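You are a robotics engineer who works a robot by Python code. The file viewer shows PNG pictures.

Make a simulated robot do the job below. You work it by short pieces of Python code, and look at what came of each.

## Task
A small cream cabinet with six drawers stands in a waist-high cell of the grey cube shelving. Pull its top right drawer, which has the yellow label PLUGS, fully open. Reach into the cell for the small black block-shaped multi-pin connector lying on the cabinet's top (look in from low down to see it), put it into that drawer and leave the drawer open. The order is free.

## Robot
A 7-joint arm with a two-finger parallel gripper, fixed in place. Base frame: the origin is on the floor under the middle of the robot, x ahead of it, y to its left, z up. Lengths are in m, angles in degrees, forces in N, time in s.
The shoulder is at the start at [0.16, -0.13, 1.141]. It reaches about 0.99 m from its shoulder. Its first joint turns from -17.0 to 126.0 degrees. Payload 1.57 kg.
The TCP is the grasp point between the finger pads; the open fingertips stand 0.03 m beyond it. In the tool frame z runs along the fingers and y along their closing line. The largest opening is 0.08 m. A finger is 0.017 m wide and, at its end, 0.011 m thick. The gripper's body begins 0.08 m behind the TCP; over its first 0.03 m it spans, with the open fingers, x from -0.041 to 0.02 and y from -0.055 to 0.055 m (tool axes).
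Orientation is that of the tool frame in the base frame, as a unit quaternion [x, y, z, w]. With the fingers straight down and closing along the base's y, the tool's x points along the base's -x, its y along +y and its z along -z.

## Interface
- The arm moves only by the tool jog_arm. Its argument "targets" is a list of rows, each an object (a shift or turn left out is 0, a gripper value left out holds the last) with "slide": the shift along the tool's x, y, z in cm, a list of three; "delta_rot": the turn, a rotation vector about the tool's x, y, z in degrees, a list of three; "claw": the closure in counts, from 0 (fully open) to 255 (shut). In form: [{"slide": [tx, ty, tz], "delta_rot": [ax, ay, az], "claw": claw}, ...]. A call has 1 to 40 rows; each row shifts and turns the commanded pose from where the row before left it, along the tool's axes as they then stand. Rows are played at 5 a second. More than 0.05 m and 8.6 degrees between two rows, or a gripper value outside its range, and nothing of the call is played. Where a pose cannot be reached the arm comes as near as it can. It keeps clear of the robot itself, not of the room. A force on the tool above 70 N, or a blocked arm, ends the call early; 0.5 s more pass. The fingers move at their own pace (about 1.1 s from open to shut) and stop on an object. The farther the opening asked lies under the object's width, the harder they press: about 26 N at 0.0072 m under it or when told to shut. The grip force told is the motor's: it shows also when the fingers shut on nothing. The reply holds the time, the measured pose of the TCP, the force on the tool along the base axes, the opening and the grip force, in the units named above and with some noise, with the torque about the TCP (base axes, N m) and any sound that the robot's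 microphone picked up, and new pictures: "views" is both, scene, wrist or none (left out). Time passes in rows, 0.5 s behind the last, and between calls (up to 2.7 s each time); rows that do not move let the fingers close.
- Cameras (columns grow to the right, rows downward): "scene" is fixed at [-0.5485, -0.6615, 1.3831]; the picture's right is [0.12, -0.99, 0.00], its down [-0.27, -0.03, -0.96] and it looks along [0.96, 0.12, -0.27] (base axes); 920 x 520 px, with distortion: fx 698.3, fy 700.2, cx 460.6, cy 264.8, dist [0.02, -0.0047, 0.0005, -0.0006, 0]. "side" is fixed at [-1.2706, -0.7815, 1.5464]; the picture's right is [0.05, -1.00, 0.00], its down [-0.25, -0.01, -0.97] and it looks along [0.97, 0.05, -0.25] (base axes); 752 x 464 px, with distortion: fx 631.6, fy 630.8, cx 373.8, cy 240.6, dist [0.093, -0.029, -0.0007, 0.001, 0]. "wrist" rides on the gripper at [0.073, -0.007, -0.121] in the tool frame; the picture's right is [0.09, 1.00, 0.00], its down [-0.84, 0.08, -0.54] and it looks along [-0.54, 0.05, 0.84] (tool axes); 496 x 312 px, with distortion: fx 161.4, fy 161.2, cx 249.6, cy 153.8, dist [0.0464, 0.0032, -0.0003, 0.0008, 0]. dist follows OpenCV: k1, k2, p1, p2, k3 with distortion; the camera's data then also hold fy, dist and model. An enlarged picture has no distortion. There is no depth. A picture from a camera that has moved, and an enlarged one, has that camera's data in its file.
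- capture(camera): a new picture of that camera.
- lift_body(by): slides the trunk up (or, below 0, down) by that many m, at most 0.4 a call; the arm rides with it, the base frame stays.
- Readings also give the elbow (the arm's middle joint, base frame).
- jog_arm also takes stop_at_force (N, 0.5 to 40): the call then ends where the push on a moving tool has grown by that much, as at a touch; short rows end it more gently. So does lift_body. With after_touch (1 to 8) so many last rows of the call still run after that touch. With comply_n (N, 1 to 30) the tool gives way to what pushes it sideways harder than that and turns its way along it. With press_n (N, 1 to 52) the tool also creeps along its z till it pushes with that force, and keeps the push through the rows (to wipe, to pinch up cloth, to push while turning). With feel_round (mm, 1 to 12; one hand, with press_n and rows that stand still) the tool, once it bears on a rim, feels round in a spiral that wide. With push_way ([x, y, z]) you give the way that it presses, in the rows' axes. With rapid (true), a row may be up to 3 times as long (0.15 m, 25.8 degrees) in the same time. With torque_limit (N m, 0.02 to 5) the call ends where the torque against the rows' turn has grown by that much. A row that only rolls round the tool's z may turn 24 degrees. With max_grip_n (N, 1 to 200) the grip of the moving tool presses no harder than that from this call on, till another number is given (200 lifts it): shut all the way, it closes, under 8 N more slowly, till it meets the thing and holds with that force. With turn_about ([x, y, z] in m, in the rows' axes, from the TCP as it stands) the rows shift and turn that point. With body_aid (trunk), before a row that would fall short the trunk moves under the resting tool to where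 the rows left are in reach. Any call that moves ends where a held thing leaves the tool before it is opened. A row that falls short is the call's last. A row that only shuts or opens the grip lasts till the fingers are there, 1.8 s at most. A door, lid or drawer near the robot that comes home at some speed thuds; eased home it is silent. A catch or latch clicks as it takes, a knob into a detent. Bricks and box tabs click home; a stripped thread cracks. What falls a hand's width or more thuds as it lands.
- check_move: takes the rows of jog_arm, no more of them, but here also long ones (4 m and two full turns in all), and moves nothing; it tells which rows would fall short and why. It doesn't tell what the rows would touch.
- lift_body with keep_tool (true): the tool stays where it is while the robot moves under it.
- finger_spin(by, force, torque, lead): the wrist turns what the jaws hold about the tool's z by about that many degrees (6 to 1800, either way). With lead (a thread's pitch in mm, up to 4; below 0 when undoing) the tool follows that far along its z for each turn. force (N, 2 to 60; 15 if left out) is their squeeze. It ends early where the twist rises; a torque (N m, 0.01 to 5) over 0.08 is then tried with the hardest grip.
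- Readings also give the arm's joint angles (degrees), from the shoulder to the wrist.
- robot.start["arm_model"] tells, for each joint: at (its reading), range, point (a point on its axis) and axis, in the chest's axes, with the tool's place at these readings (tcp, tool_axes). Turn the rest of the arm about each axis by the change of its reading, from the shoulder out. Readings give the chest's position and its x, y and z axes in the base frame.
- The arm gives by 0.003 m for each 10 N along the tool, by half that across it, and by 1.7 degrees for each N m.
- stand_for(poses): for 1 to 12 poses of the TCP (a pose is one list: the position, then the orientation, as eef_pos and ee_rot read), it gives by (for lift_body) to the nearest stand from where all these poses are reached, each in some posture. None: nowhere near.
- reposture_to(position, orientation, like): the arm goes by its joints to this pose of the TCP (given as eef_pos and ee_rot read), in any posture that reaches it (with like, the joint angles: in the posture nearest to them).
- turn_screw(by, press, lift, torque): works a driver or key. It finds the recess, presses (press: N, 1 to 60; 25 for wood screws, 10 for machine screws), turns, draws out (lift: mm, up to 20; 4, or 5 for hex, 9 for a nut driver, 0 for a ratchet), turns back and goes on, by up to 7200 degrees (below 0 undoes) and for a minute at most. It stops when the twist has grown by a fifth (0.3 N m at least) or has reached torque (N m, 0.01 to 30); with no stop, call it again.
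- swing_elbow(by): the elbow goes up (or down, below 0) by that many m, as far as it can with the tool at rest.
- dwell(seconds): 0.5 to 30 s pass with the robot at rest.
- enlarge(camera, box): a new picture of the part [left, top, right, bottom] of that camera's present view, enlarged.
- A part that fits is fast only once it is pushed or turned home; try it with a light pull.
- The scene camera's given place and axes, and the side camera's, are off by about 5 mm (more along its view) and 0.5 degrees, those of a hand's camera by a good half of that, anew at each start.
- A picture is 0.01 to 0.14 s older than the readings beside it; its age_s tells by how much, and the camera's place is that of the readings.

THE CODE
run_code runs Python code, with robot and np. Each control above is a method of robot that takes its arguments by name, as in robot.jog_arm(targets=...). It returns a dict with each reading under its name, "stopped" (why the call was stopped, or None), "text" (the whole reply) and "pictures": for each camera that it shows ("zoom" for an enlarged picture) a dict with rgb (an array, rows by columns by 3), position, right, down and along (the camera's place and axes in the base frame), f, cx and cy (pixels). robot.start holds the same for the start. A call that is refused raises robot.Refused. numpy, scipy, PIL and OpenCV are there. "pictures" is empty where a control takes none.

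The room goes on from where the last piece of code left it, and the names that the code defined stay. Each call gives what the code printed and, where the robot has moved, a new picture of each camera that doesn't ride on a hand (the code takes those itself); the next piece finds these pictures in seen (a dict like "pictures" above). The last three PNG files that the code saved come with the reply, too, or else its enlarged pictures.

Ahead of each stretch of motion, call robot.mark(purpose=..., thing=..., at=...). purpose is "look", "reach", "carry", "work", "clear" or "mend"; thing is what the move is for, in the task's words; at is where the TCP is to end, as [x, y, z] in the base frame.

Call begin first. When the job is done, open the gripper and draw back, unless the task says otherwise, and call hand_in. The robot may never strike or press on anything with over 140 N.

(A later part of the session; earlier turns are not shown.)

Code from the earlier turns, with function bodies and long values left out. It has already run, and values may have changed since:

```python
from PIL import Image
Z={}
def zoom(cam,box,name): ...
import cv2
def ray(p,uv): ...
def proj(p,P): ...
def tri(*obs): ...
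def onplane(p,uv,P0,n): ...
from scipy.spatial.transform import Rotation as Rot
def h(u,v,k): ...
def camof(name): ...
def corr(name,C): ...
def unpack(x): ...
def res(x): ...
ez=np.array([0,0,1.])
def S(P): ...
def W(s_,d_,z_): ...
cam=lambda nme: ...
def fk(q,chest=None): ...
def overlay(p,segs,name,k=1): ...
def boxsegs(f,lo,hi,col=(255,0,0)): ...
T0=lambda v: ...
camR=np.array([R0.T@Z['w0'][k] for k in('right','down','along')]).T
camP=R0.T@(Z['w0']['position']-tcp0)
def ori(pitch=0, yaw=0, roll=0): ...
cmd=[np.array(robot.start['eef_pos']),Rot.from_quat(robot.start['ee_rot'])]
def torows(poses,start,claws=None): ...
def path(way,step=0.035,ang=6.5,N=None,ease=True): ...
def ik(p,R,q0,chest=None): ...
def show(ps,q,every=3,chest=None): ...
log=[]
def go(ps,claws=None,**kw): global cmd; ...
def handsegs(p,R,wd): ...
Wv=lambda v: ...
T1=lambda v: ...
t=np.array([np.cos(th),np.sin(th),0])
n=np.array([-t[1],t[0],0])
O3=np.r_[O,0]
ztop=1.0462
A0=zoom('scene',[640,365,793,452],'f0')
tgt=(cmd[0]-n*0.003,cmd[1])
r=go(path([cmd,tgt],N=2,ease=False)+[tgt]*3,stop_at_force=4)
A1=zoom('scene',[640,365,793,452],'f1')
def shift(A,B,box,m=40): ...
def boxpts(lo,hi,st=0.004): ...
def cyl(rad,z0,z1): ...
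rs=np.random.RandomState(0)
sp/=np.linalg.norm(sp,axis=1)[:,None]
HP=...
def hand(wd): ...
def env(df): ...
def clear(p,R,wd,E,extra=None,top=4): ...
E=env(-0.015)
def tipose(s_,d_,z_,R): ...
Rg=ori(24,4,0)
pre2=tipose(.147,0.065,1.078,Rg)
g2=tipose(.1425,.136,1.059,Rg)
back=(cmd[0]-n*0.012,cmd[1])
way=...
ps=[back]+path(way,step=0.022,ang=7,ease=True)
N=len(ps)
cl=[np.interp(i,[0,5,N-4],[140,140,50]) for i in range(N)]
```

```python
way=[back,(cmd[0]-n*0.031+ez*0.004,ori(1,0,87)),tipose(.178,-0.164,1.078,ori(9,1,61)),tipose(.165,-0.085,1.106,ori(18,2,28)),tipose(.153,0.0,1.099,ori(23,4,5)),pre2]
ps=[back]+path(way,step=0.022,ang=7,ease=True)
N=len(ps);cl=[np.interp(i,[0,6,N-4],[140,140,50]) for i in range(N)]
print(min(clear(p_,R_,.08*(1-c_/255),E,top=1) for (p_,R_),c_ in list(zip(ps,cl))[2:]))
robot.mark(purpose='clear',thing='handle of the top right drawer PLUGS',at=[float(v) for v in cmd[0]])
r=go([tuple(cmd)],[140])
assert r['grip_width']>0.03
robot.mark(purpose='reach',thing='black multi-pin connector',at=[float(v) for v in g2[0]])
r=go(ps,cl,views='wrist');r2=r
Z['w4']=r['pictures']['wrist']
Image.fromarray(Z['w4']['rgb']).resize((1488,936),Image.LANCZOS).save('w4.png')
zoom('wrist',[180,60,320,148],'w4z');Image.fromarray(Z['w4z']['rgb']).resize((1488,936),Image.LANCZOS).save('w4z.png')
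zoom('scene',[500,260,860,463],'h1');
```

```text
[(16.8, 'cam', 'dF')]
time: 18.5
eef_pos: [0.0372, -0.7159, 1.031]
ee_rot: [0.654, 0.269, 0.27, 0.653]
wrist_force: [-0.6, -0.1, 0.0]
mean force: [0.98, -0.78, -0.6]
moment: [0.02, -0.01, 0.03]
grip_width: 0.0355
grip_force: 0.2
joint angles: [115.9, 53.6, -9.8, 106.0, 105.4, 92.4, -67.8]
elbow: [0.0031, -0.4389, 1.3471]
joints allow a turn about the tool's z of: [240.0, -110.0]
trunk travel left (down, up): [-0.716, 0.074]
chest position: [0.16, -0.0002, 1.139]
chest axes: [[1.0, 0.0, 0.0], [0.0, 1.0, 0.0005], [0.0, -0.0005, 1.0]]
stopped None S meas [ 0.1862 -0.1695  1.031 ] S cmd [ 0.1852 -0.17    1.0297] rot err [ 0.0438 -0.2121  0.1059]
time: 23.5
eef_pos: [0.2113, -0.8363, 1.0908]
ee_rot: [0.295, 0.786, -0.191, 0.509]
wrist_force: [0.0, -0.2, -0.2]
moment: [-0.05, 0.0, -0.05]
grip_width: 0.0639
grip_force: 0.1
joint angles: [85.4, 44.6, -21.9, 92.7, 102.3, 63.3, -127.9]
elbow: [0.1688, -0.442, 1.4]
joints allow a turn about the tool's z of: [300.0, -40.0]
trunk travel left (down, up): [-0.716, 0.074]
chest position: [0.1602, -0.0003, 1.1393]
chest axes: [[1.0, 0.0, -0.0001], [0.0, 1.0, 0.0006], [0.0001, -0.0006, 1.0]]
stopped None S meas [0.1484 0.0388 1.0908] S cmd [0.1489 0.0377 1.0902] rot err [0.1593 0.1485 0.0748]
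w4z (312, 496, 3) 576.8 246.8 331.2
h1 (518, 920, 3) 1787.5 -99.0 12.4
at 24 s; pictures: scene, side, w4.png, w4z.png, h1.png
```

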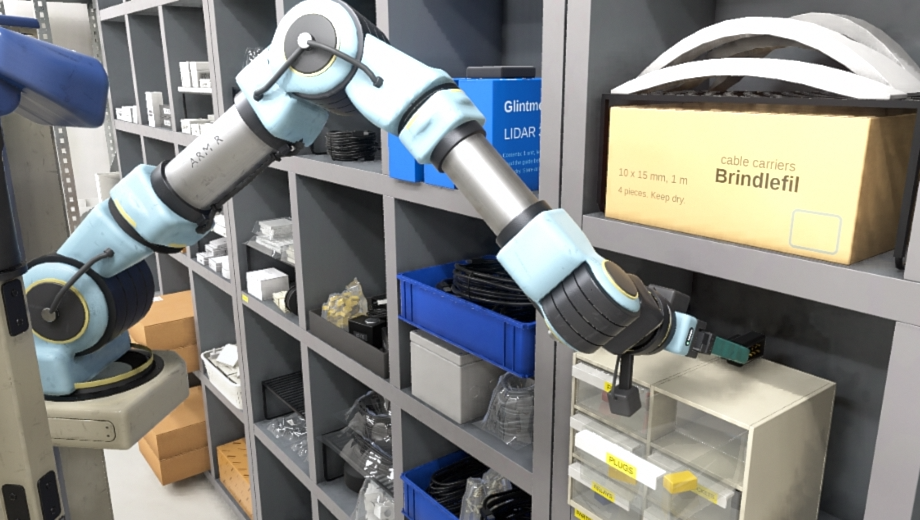

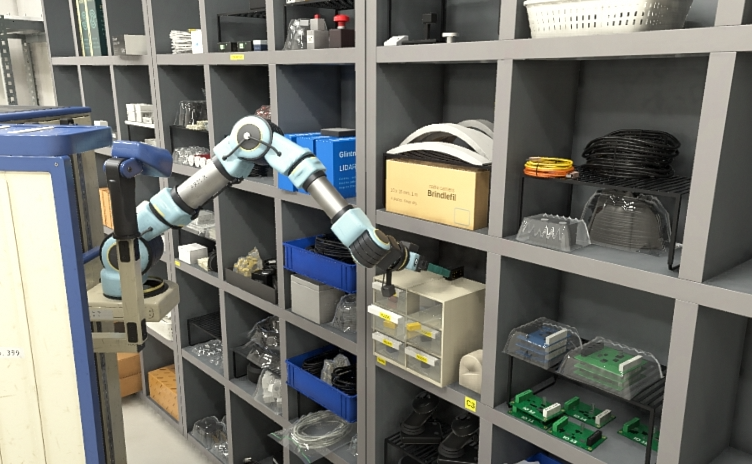

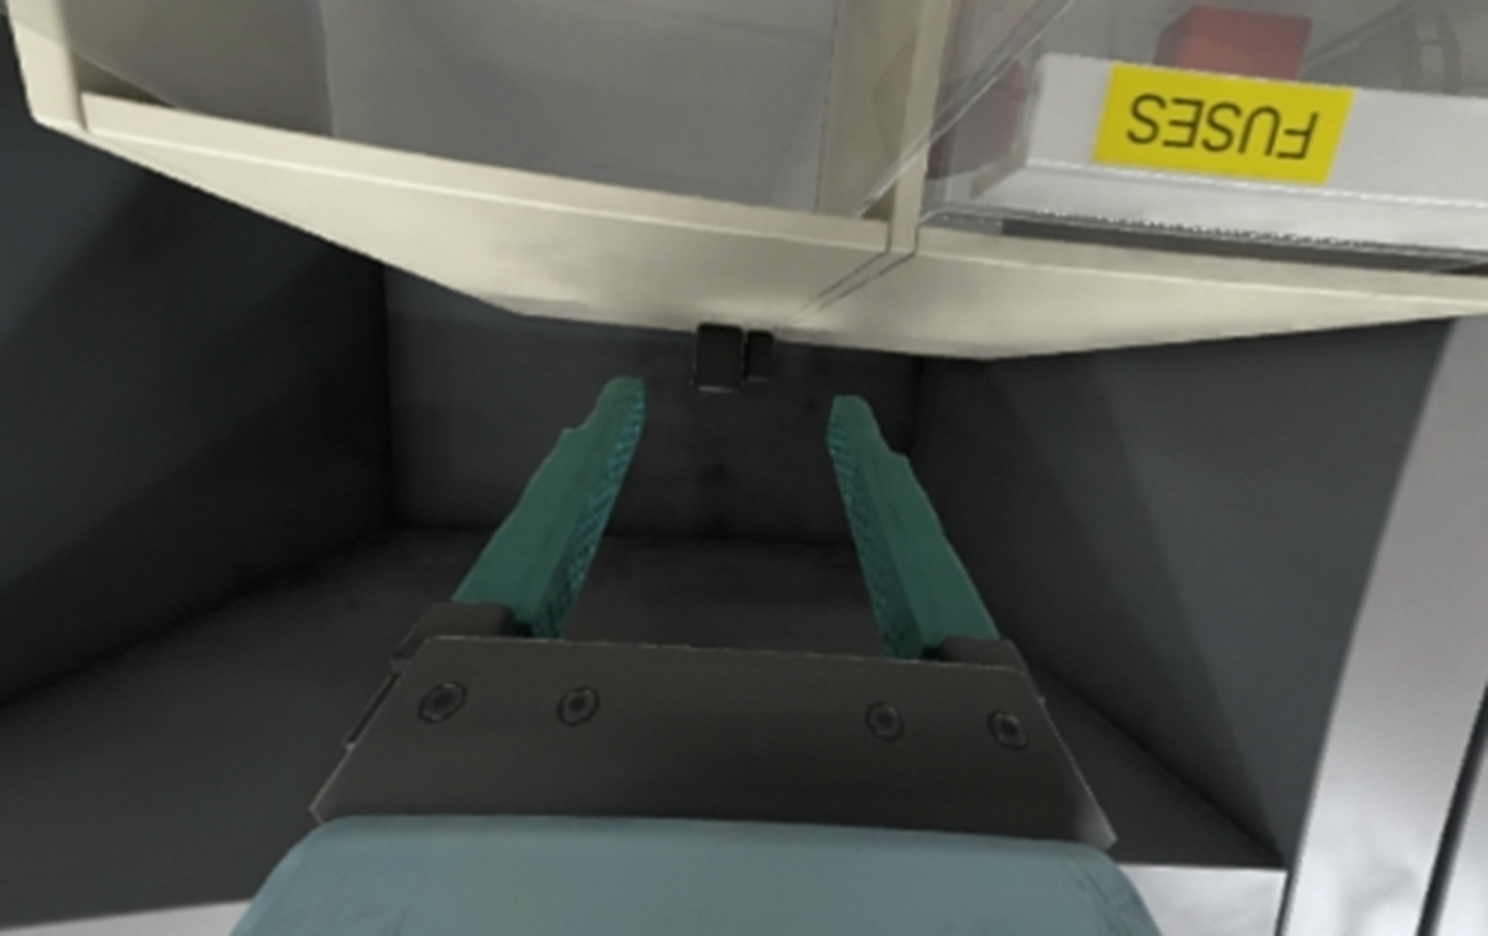

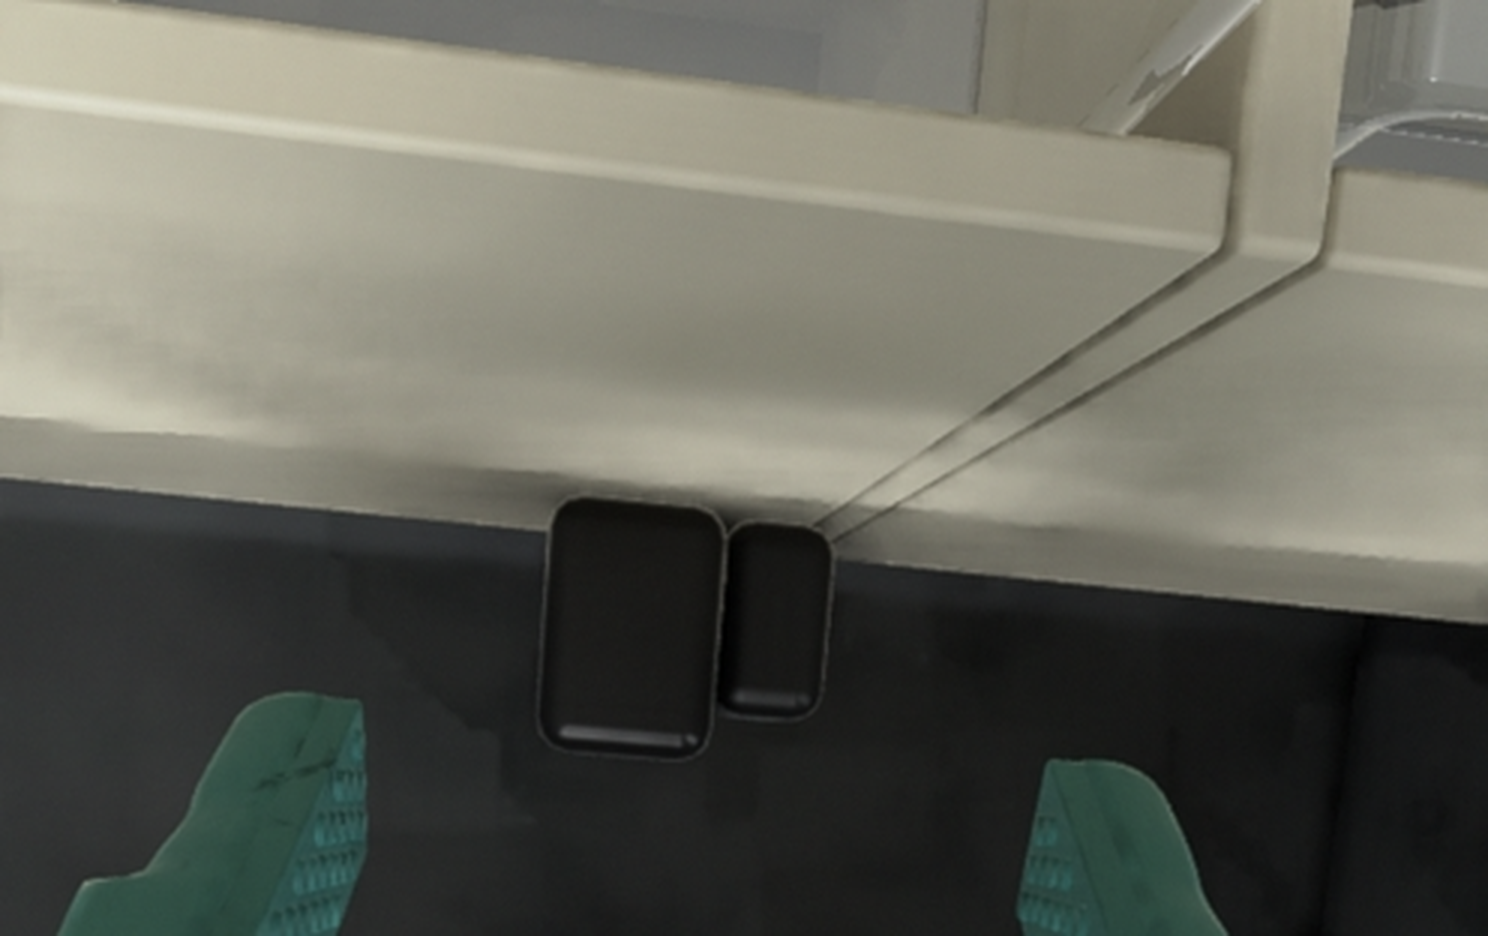

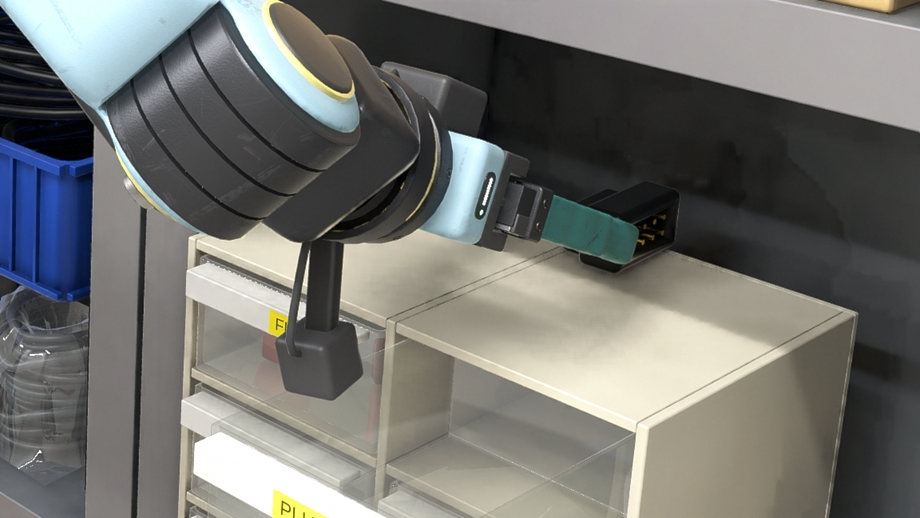

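```python
cw=cam('w4z');ch=cam('h1')
for nm,uv in [('FR',(648,426)),('BR',(858,312)),('FL',(189,236)),('midT',(396,322)),('con near bottom',(617,273)),('con far bottom',(673,246))]:
    print(nm,S(onplane(ch,uv,[0,0,ztop],ez)))
X,e=tri((ch,(396,322)),(cw,h(1224,250,3)));print('midT',S(X),e)
X,e=tri((ch,(648,426)),(cam('w4'),h(33,122,3)));print('FR',S(X),e)
for nm,uv,d_ in [('right side',(543,620),.109),('big left',(720,635),.109),('bottom',(640,499),.108),('top',(625,757),.108),('small left',(829,620),.116),('small top',(770,722),.116),('small bottom',(780,522),.116)]:
    print(nm,S(onplane(cw,h(*uv,3),W(0,d_,0),n)))
print('cam',S(cw['position']))
zoom('side',[310,190,490,300],'h2');zoom('scene',[440,170,840,430],'h3')
for nm in('h2','h3'):
    im=cv2.resize(Z[nm]['rgb'],None,fx=2,fy=2,interpolation=cv2.INTER_CUBIC)
    for k,v in HP.items():
        uv=(proj(cam(nm),np.array(r['eef_pos'])+Rot.from_quat(r['ee_rot']).apply(v))+.5)*2-.5
        cv2.polylines(im,[cv2.convexHull(uv.astype(np.int32))],True,(255,60,60),1,cv2.LINE_AA)
    Image.fromarray(im).save(nm+'o.png')
```

```text
FR [ 0.2494 -0.0157  1.0462]
BR [0.2505 0.1526 1.0462]
FL [ 0.006  -0.0146  1.0462]
midT [ 0.1304 -0.0154  1.0462]
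con near bottom [0.161  0.1084 1.0462]
con far bottom [0.16   0.1588 1.0462]
midT [ 0.1292 -0.0144  1.0463] [0.0008, 0.0008]
FR [ 0.2487 -0.0143  1.0461] [0.0005, 0.0005]
right side [0.1619 0.109  1.0618]
big left [0.1408 0.109  1.0616]
bottom [0.1515 0.108  1.047 ]
top [0.1511 0.108  1.077 ]
small left [0.1267 0.116  1.0583]
small top [0.133  0.116  1.0714]
small bottom [0.1339 0.116  1.0471]
cam [ 0.1601 -0.1016  1.072 ]
h2 (459, 752, 3) 2632.8 267.4 211.0
h3 (518, 920, 3) 1395.1 103.2 188.8
at 24 s; pictures: h3.png, h2o.png, h3o.png
```

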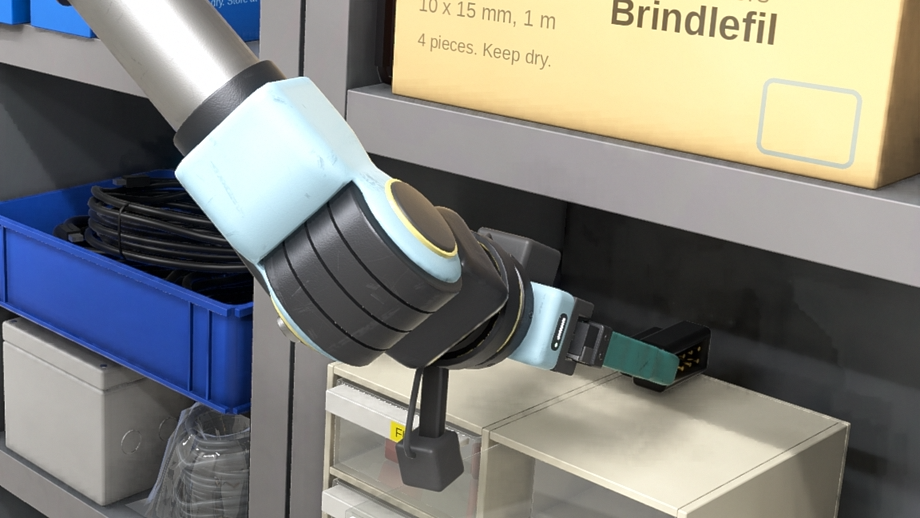

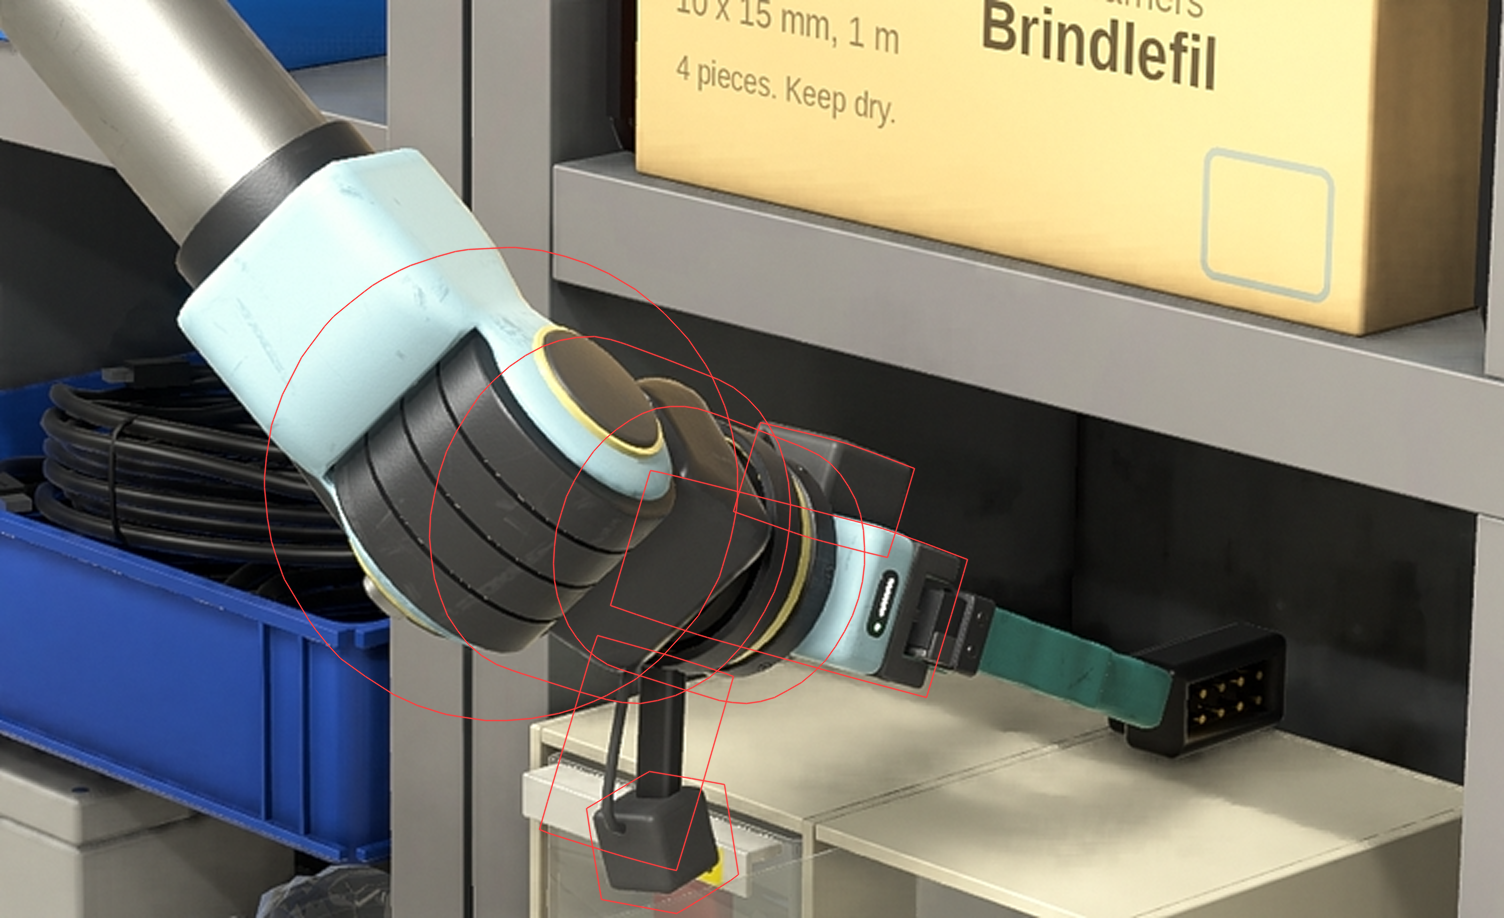

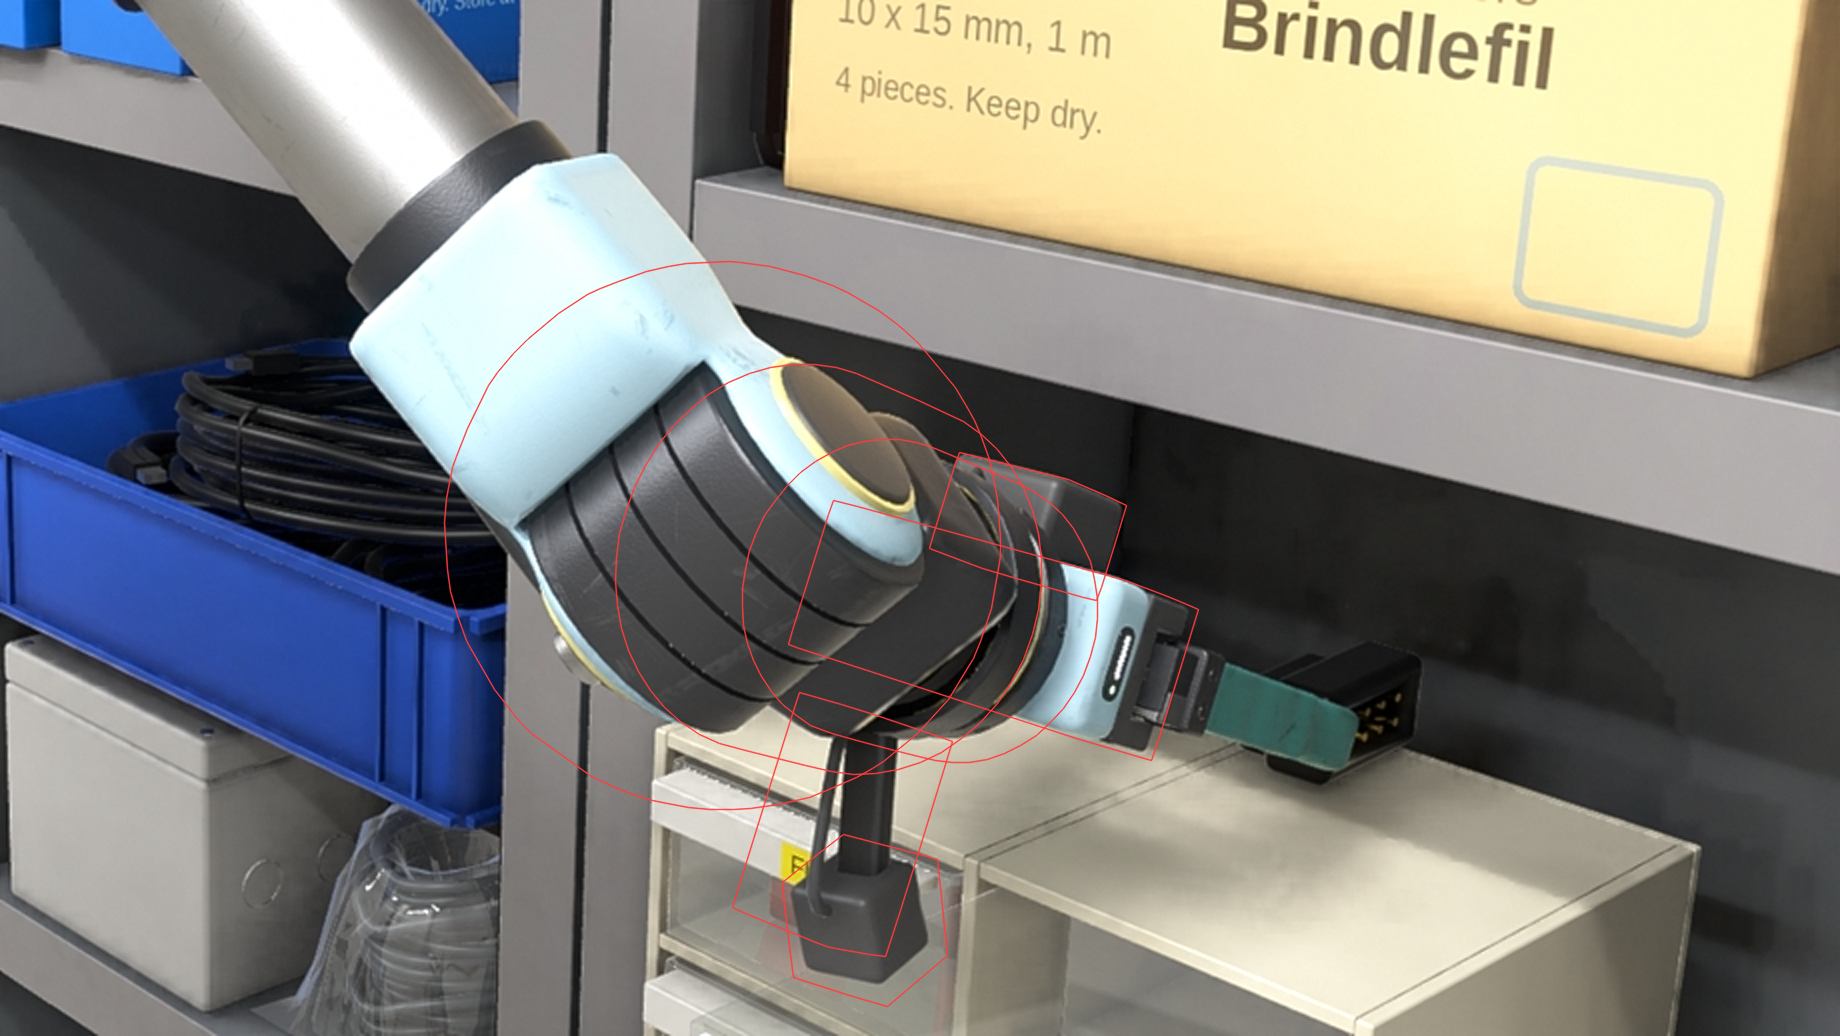

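```python
Rg=ori(23,3,0)
g2=tipose(.1435,.137,1.059,Rg)
ps=path([cmd,g2],N=6,ease=False)
print([clear(p_,R_,.064,E,top=3) for p_,R_ in ps[-1:]])
robot.mark(purpose='reach',thing='black multi-pin connector',at=[float(v) for v in g2[0]])
r=go(ps,stop_at_force=2.5)
zoom('wrist',[180,80,320,168],'w5z');Image.fromarray(Z['w5z']['rgb']).resize((992,624),Image.LANCZOS).save('w5z.png')
zoom('scene',[600,250,850,420],'h1');zoom('side',[372,225,497,315],'h2');
```

```text
[[(5.0, 'fing', 'cab'), (9.3, 'cam', 'cab'), (12.4, 'brk', 'dL')]]
time: 26.9
eef_pos: [0.2658, -0.8848, 1.0714]
ee_rot: [0.298, 0.779, -0.199, 0.514]
wrist_force: [0.0, 0.7, 0.0]
moment: [-0.02, 0.0, -0.03]
grip_width: 0.0639
grip_force: 0.0
joint angles: [82.5, 50.4, -19.2, 84.1, 106.3, 57.5, -125.5]
elbow: [0.1925, -0.4623, 1.3642]
joints allow a turn about the tool's z of: [300.0, -50.0]
trunk travel left (down, up): [-0.716, 0.074]
chest position: [0.1602, -0.0004, 1.1393]
chest axes: [[1.0, 0.0, -0.0002], [0.0, 1.0, 0.0007], [0.0002, -0.0007, 1.0]]
stopped None S meas [0.1442 0.1116 1.0714] S cmd [0.1449 0.1094 1.0707] rot err [ 0.1216  0.0834 -0.1786]
w5z (312, 496, 3) 575.8 246.8 260.8
h1 (518, 920, 3) 2135.7 -345.7 45.1
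h2 (459, 752, 3) 3220.5 67.8 79.5
at 27 s; pictures: scene, side, w5z.png, h1.png, h2.png
```

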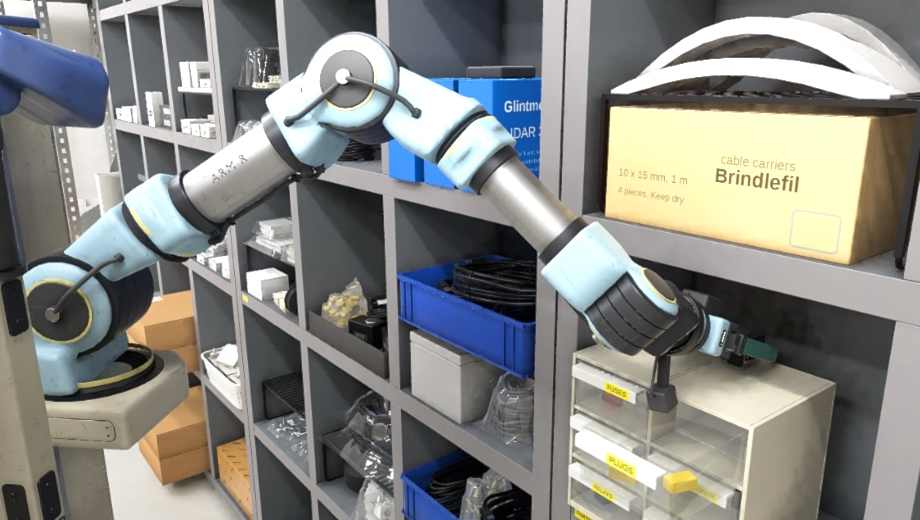

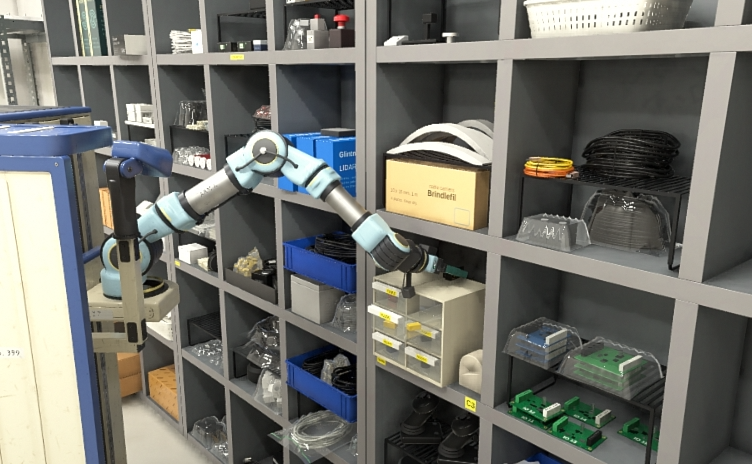

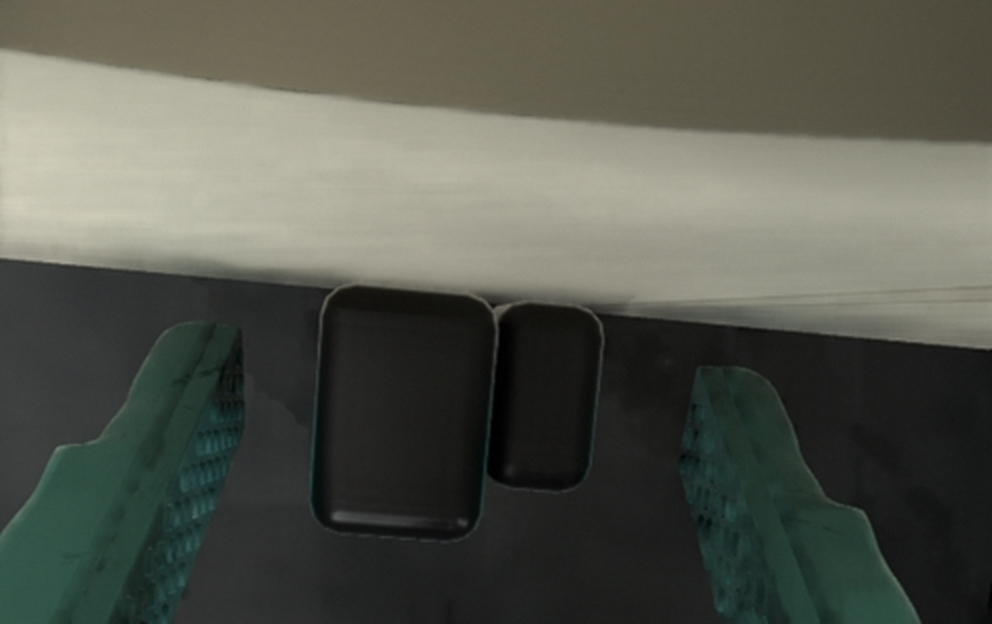

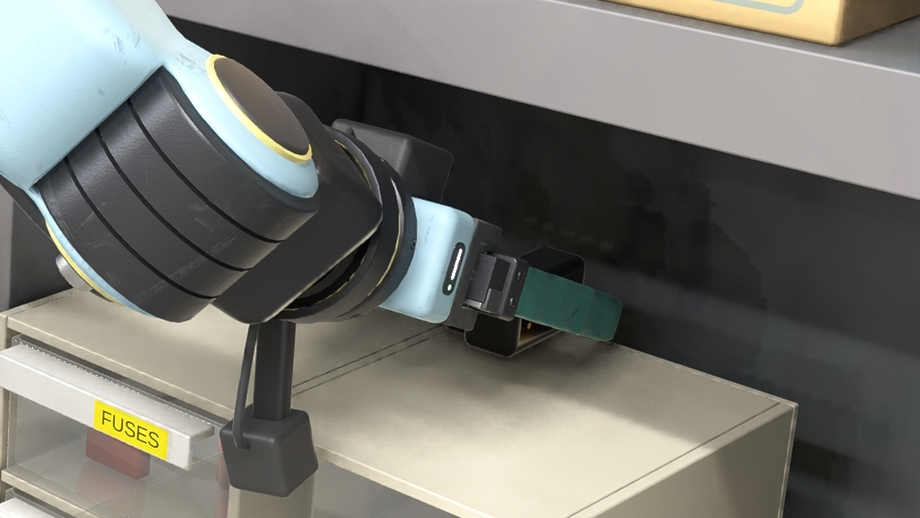

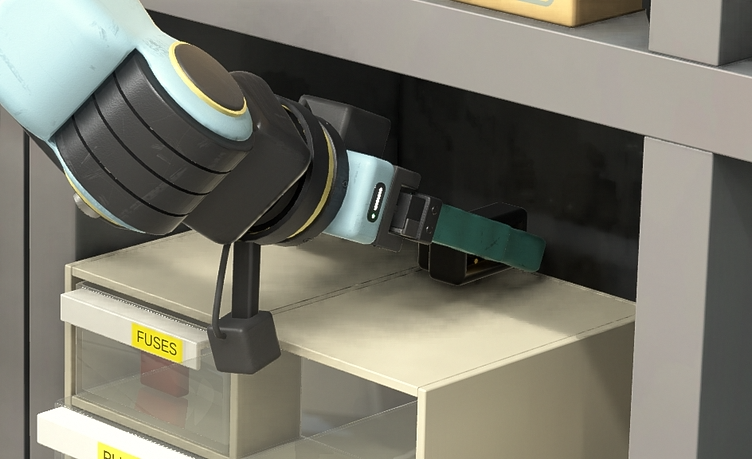

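```python
r=go([tuple(cmd)],[255]);r3=r
zoom('wrist',[180,80,320,168],'w6z');Image.fromarray(Z['w6z']['rgb']).resize((992,624),Image.LANCZOS).save('w6z.png')
zoom('scene',[570,400,770,520],'i1');zoom('side',[360,285,470,352],'i2');
for a,b in [((362,416),(347,312)),((456,397),(424,299)),((331,389),(327,301)),((364,376),(347,280)),((421,329),(406,250)),((234,381),(247,297))]:
    X,e=tri((cam('e1'),a),(cam('e2'),b));print(S(X),e,S(onplane(cam('e1'),a,[0,0,.9795],ez)))
print('item1 (closed drawer)',[S(onplane(cam('a1'),a,[0,0,.9795],ez)) for a in [(287,414),(441,455),(460,425)]])
print('back corner',S(onplane(cam('e1'),(376,181),[0,0,.9795],ez)))
```

```text
time: 27.9
eef_pos: [0.2656, -0.8843, 1.0722]
ee_rot: [0.298, 0.78, -0.197, 0.514]
wrist_force: [0.0, -0.9, 0.3]
mean force: [-0.03, 0.13, -0.14]
moment: [0.05, -0.02, 0.0]
grip_width: 0.034
grip_force: 26.0
joint angles: [81.8, 50.6, -20.3, 84.0, 106.6, 58.0, -125.1]
elbow: [0.1938, -0.4617, 1.3669]
joints allow a turn about the tool's z of: [300.0, -50.0]
trunk travel left (down, up): [-0.716, 0.074]
chest position: [0.1602, -0.0004, 1.1393]
chest axes: [[1.0, 0.0, -0.0002], [0.0, 1.0, 0.0007], [0.0002, -0.0007, 1.0]]
stopped None S meas [0.1439 0.1111 1.0722] S cmd [0.1449 0.1094 1.0707] rot err [-0.0795  0.2108 -0.0947]
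w6z (312, 496, 3) 575.8 246.8 260.8
i1 (518, 920, 3) 3025.6 -444.1 -581.6
i2 (459, 752, 3) 4331.2 94.4 -304.1
[ 0.2118 -0.085   0.9819] [0.0001, 0.0001] [ 0.2097 -0.0818  0.9795]
[ 0.2234 -0.0597  0.9833] [0.0002, 0.0002] [ 0.22   -0.0541  0.9795]
[ 0.1973 -0.0793  0.9802] [0.0005, 0.0005] [ 0.1965 -0.0777  0.9795]
[ 0.2103 -0.0835  0.9926] [0.0001, 0.0001] [ 0.1983 -0.0652  0.9795]
[ 0.206  -0.0513  0.993 ] [0.0004, 0.0004] [ 0.1937 -0.0323  0.9795]
[ 0.1807 -0.1005  0.9825] [0.0007, 0.0007] [ 0.1776 -0.0955  0.9795]
item1 (closed drawer) [array([0.1488, 0.0282, 0.9795]), array([0.1764, 0.0378, 0.9795]), array([0.1721, 0.0508, 0.9795])]
back corner [0.1332 0.0307 0.9795]
at 28 s; pictures: scene, side, w6z.png, i1.png, i2.png
```

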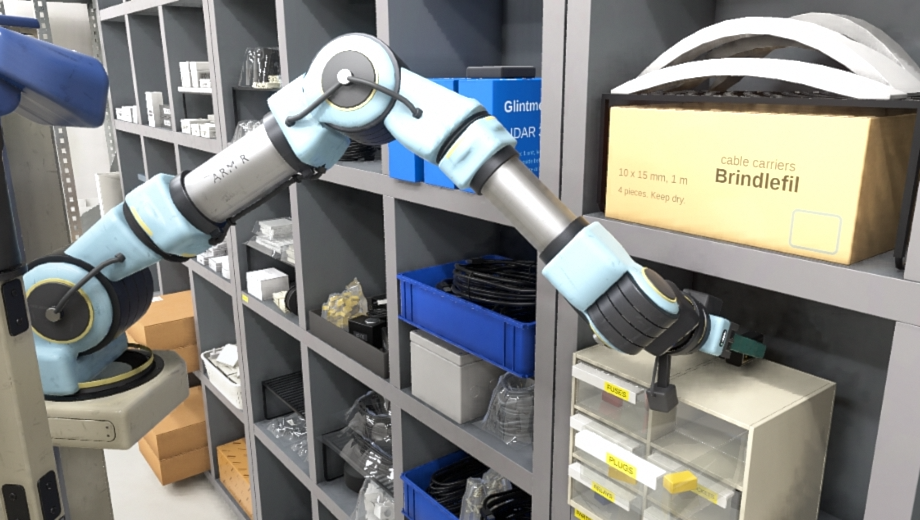

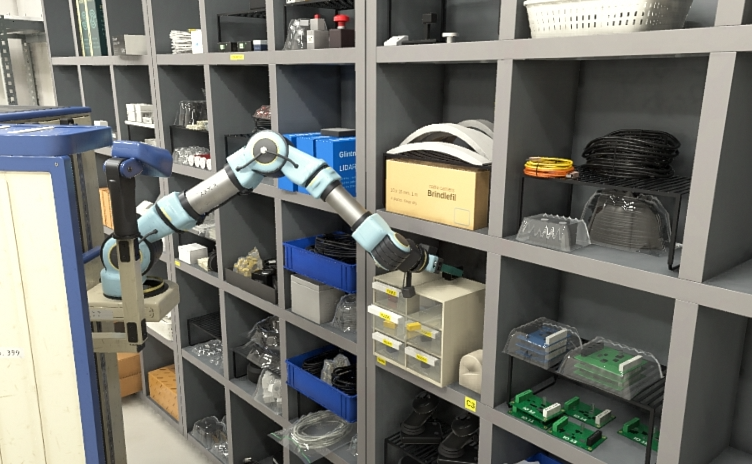

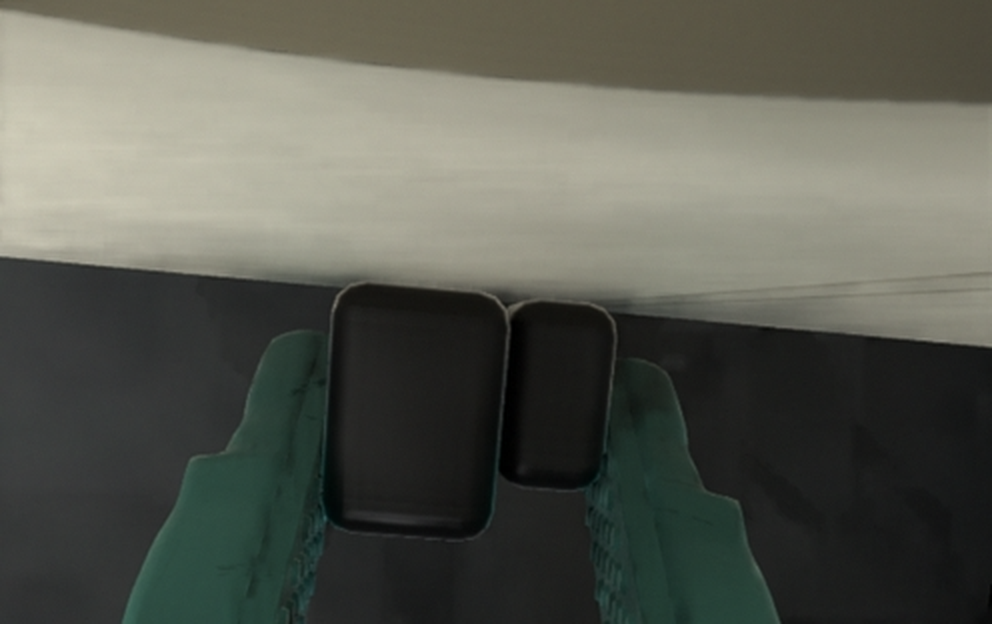

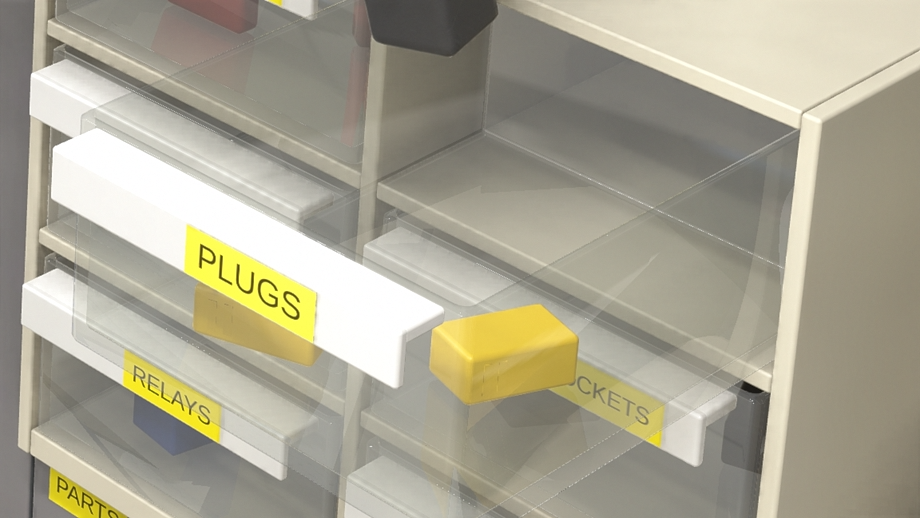

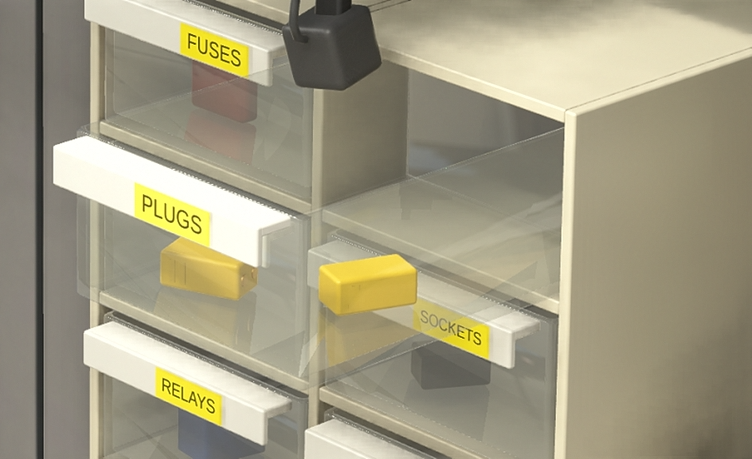

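```python
pm,Rm=(np.array(r3['eef_pos'])+np.array(log[-2]['eef_pos']))/2,cmd[1]
cc=W(.1433,.1335,ztop+.015);Rc=Rot.from_rotvec(ez*np.radians(3))*Rot.from_matrix(np.array([t,n,ez]).T)
cpts=Rm.inv().apply(cc+Rc.apply(boxpts([-.0178,-.0265,-.015],[.0178,.0265,.015]))-pm);cT=Rm.inv().apply(cc-pm)
print('centre in tool',cT)
E2=env(-0.015);E2['dB']=([.131,-.136,.97],[.243,.03,.981])
E2['cab']=([.005,-.015,1.041],[.25,.154,1.0462]);E2['cabL']=([.005,-.015,.83],[.134,.154,1.0462]);E2['cabR']=([.240,-.015,.83],[.25,.154,1.0462])
E2['it2']=([.196,-.088,.981],[.223,-.054,.994]);E2['it1']=([.147,-.113,.981],[.181,-.088,.994])
def conpose(s_,d_,zlow,R):
    p_=W(s_,d_,0)-R.apply(cT);p_[2]=zlow-R.apply(cpts)[:,2].min();return (p_,R)
for dd in(-.042,-.048):
  for pit in (32,35,38,41,45):
    p_,R_=conpose(.175,dd,.981,ori(pit,0,0))
    print(dd,pit,clear(p_,R_,.043,E2,{'con':cpts},7))
```

```text
centre in tool [ 0.0011 -0.0004  0.0245]
-0.042 32 [(-0.7, 'body', 'dF'), (0.0, 'con', 'dB'), (3.2, 'con', 'it2'), (3.7, 'body', 'dL'), (4.1, 'fing', 'dL'), (4.1, 'fing', 'it2'), (4.9, 'fing', 'dF')]
-0.042 35 [(-0.0, 'con', 'dB'), (3.2, 'con', 'it2'), (4.1, 'fing', 'dL'), (5.4, 'fing', 'it2'), (5.7, 'body', 'dF'), (6.2, 'body', 'dL'), (11.0, 'fing', 'dB')]
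-0.042 38 [(-0.0, 'con', 'dB'), (3.2, 'con', 'it2'), (4.1, 'fing', 'dL'), (6.8, 'fing', 'it2'), (11.8, 'body', 'dF'), (11.8, 'body', 'dL'), (12.1, 'fing', 'dB')]
-0.042 41 [(-0.0, 'con', 'dB'), (3.2, 'con', 'it2'), (4.1, 'fing', 'dL'), (7.6, 'fing', 'it2'), (13.3, 'fing', 'dB'), (16.5, 'con', 'it1'), (17.8, 'body', 'dF')]
-0.042 45 [(0.0, 'con', 'dB'), (3.2, 'con', 'it2'), (4.1, 'fing', 'dL'), (8.9, 'fing', 'it2'), (14.7, 'fing', 'dB'), (17.2, 'con', 'it1'), (18.2, 'fing', 'cabL')]
-0.048 32 [(-0.7, 'body', 'dF'), (0.0, 'con', 'dB'), (0.9, 'fing', 'it2'), (2.4, 'fing', 'dF'), (3.2, 'con', 'it2'), (4.1, 'fing', 'dL'), (8.8, 'body', 'dL')]
-0.048 35 [(-0.0, 'con', 'dB'), (2.4, 'fing', 'it2'), (3.2, 'con', 'it2'), (4.1, 'fing', 'dL'), (5.7, 'body', 'dF'), (7.6, 'fing', 'dF'), (10.2, 'body', 'dL')]
-0.048 38 [(-0.0, 'con', 'dB'), (3.1, 'fing', 'it2'), (3.2, 'con', 'it2'), (4.1, 'fing', 'dL'), (10.5, 'con', 'it1'), (11.8, 'body', 'dF'), (12.1, 'fing', 'dB')]
-0.048 41 [(-0.0, 'con', 'dB'), (3.2, 'con', 'it2'), (3.7, 'fing', 'it2'), (4.1, 'fing', 'dL'), (10.7, 'con', 'it1'), (13.3, 'fing', 'dB'), (17.8, 'body', 'dF')]
-0.048 45 [(0.0, 'con', 'dB'), (3.2, 'con', 'it2'), (4.1, 'fing', 'dL'), (4.9, 'fing', 'it2'), (12.0, 'con', 'it1'), (14.7, 'fing', 'dB'), (23.2, 'con', 'dL')]
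at 28 s; pictures: none, as the robot has not moved
```

```python
Rp=ori(37,0,0)
way=[cmd,(cmd[0]+ez*0.006-n*0.003,cmd[1]),conpose(.145,.112,1.059,ori(23,3,0)),conpose(.155,.04,1.069,ori(27,2,0)),conpose(.169,-.04,1.062,ori(33,.5,0)),conpose(.1745,-.066,1.036,ori(36.5,0,0)),conpose(.175,-.055,1.004,Rp)]
ps=path(way,step=0.016)
worst=[]
for p_,R_ in ps:
    c_=clear(p_,R_,.035,E2,{'con':cpts},3);worst.append(c_[0][0]);print(np.round(S(p_+R_.apply(cT)),3),c_)
ck=robot.check_move(targets=torows(ps,cmd))['text'];print(ck)
fin=conpose(.175,-.042,.981,Rp)
if min(worst)>3.5 and 'every row' in ck:
    robot.mark(purpose='carry',thing='black multi-pin connector into the PLUGS drawer',at=[float(v) for v in fin[0]])
    r=go(ps,views='wrist');r4=r
    Z['w7']=r['pictures']['wrist'];Image.fromarray(Z['w7']['rgb']).resize((1488,936),Image.LANCZOS).save('w7.png')
    zoom('scene',[550,380,790,520],'j1');zoom('side',[350,265,480,352],'j2');
```

```text
[0.144 0.129 1.065] [(3.6, 'con', 'cab'), (3.6, 'con', 'cabL'), (9.7, 'fing', 'cab')]
[0.144 0.121 1.071] [(10.0, 'con', 'cab'), (10.0, 'con', 'cabL'), (16.1, 'fing', 'cab')]
[0.145 0.106 1.075] [(14.0, 'con', 'cab'), (14.0, 'con', 'cabL'), (16.0, 'plug', 'ceil')]
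[0.147 0.091 1.078] [(16.8, 'con', 'cab'), (16.8, 'con', 'cabL'), (17.5, 'plug', 'ceil')]
[0.149 0.076 1.081] [(18.9, 'con', 'cab'), (18.9, 'con', 'cabL'), (19.7, 'plug', 'ceil')]
[0.152 0.06  1.083] [(20.6, 'con', 'cab'), (20.6, 'con', 'cabL'), (23.1, 'plug', 'ceil')]
[0.154 0.045 1.085] [(22.3, 'con', 'cab'), (22.3, 'con', 'cabL'), (29.5, 'cam', 'dF')]
[0.157 0.029 1.087] [(24.0, 'con', 'cab'), (24.4, 'con', 'cabL'), (32.0, 'fing', 'cab')]
[0.159 0.014 1.089] [(25.4, 'con', 'cab'), (26.3, 'con', 'cabL'), (33.8, 'fing', 'cab')]
[ 0.162 -0.002  1.09 ] [(25.6, 'con', 'cab'), (27.4, 'con', 'cabL'), (34.4, 'fing', 'cab')]
[ 0.165 -0.017  1.088] [(23.7, 'con', 'cab'), (26.9, 'con', 'cabL'), (33.1, 'fing', 'cab')]
[ 0.168 -0.033  1.084] [(19.2, 'con', 'cab'), (24.7, 'con', 'cabL'), (30.4, 'con', 'dL')]
[ 0.17  -0.047  1.078] [(14.6, 'con', 'cab'), (23.5, 'con', 'cabL'), (25.7, 'con', 'dL')]
[ 0.173 -0.06   1.068] [(21.1, 'fing', 'dL'), (21.7, 'con', 'cab'), (22.3, 'con', 'dL')]
[ 0.175 -0.066  1.054] [(12.7, 'fing', 'dL'), (23.0, 'con', 'dL'), (25.2, 'con', 'cab')]
[ 0.175 -0.063  1.039] [(12.1, 'fing', 'dL'), (18.3, 'con', 'cab'), (23.4, 'con', 'dL')]
[ 0.175 -0.058  1.029] [(8.2, 'fing', 'dL'), (13.7, 'con', 'cab'), (18.8, 'con', 'it2')]
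[ 0.175 -0.055  1.025] [(8.1, 'fing', 'dL'), (13.3, 'con', 'cab'), (15.2, 'con', 'it2')]
every row is in reach
time: 32.0
eef_pos: [0.1143, -0.7768, 1.0408]
ee_rot: [0.342, 0.827, -0.172, 0.412]
wrist_force: [-0.4, -0.3, -1.1]
moment: [-0.01, 0.0, 0.01]
grip_width: 0.034
grip_force: 26.1
joint angles: [88.0, 43.1, -28.6, 100.4, 93.2, 61.6, -128.6]
elbow: [0.1544, -0.4299, 1.4109]
joints allow a turn about the tool's z of: [300.0, -40.0]
trunk travel left (down, up): [-0.716, 0.074]
chest position: [0.1601, -0.0002, 1.1394]
chest axes: [[1.0, 0.0, -0.0001], [0.0, 1.0, 0.0006], [0.0001, -0.0006, 1.0]]
stopped None S meas [ 0.1748 -0.0719  1.0408] S cmd [ 0.1746 -0.0739  1.0406] rot err [ 0.1283 -0.0273 -0.0955]
j1 (518, 920, 3) 2593.4 -315.0 -424.6
j2 (459, 752, 3) 3337.6 159.2 -129.1
at 32 s; pictures: scene, side, w7.png, j1.png, j2.png
```

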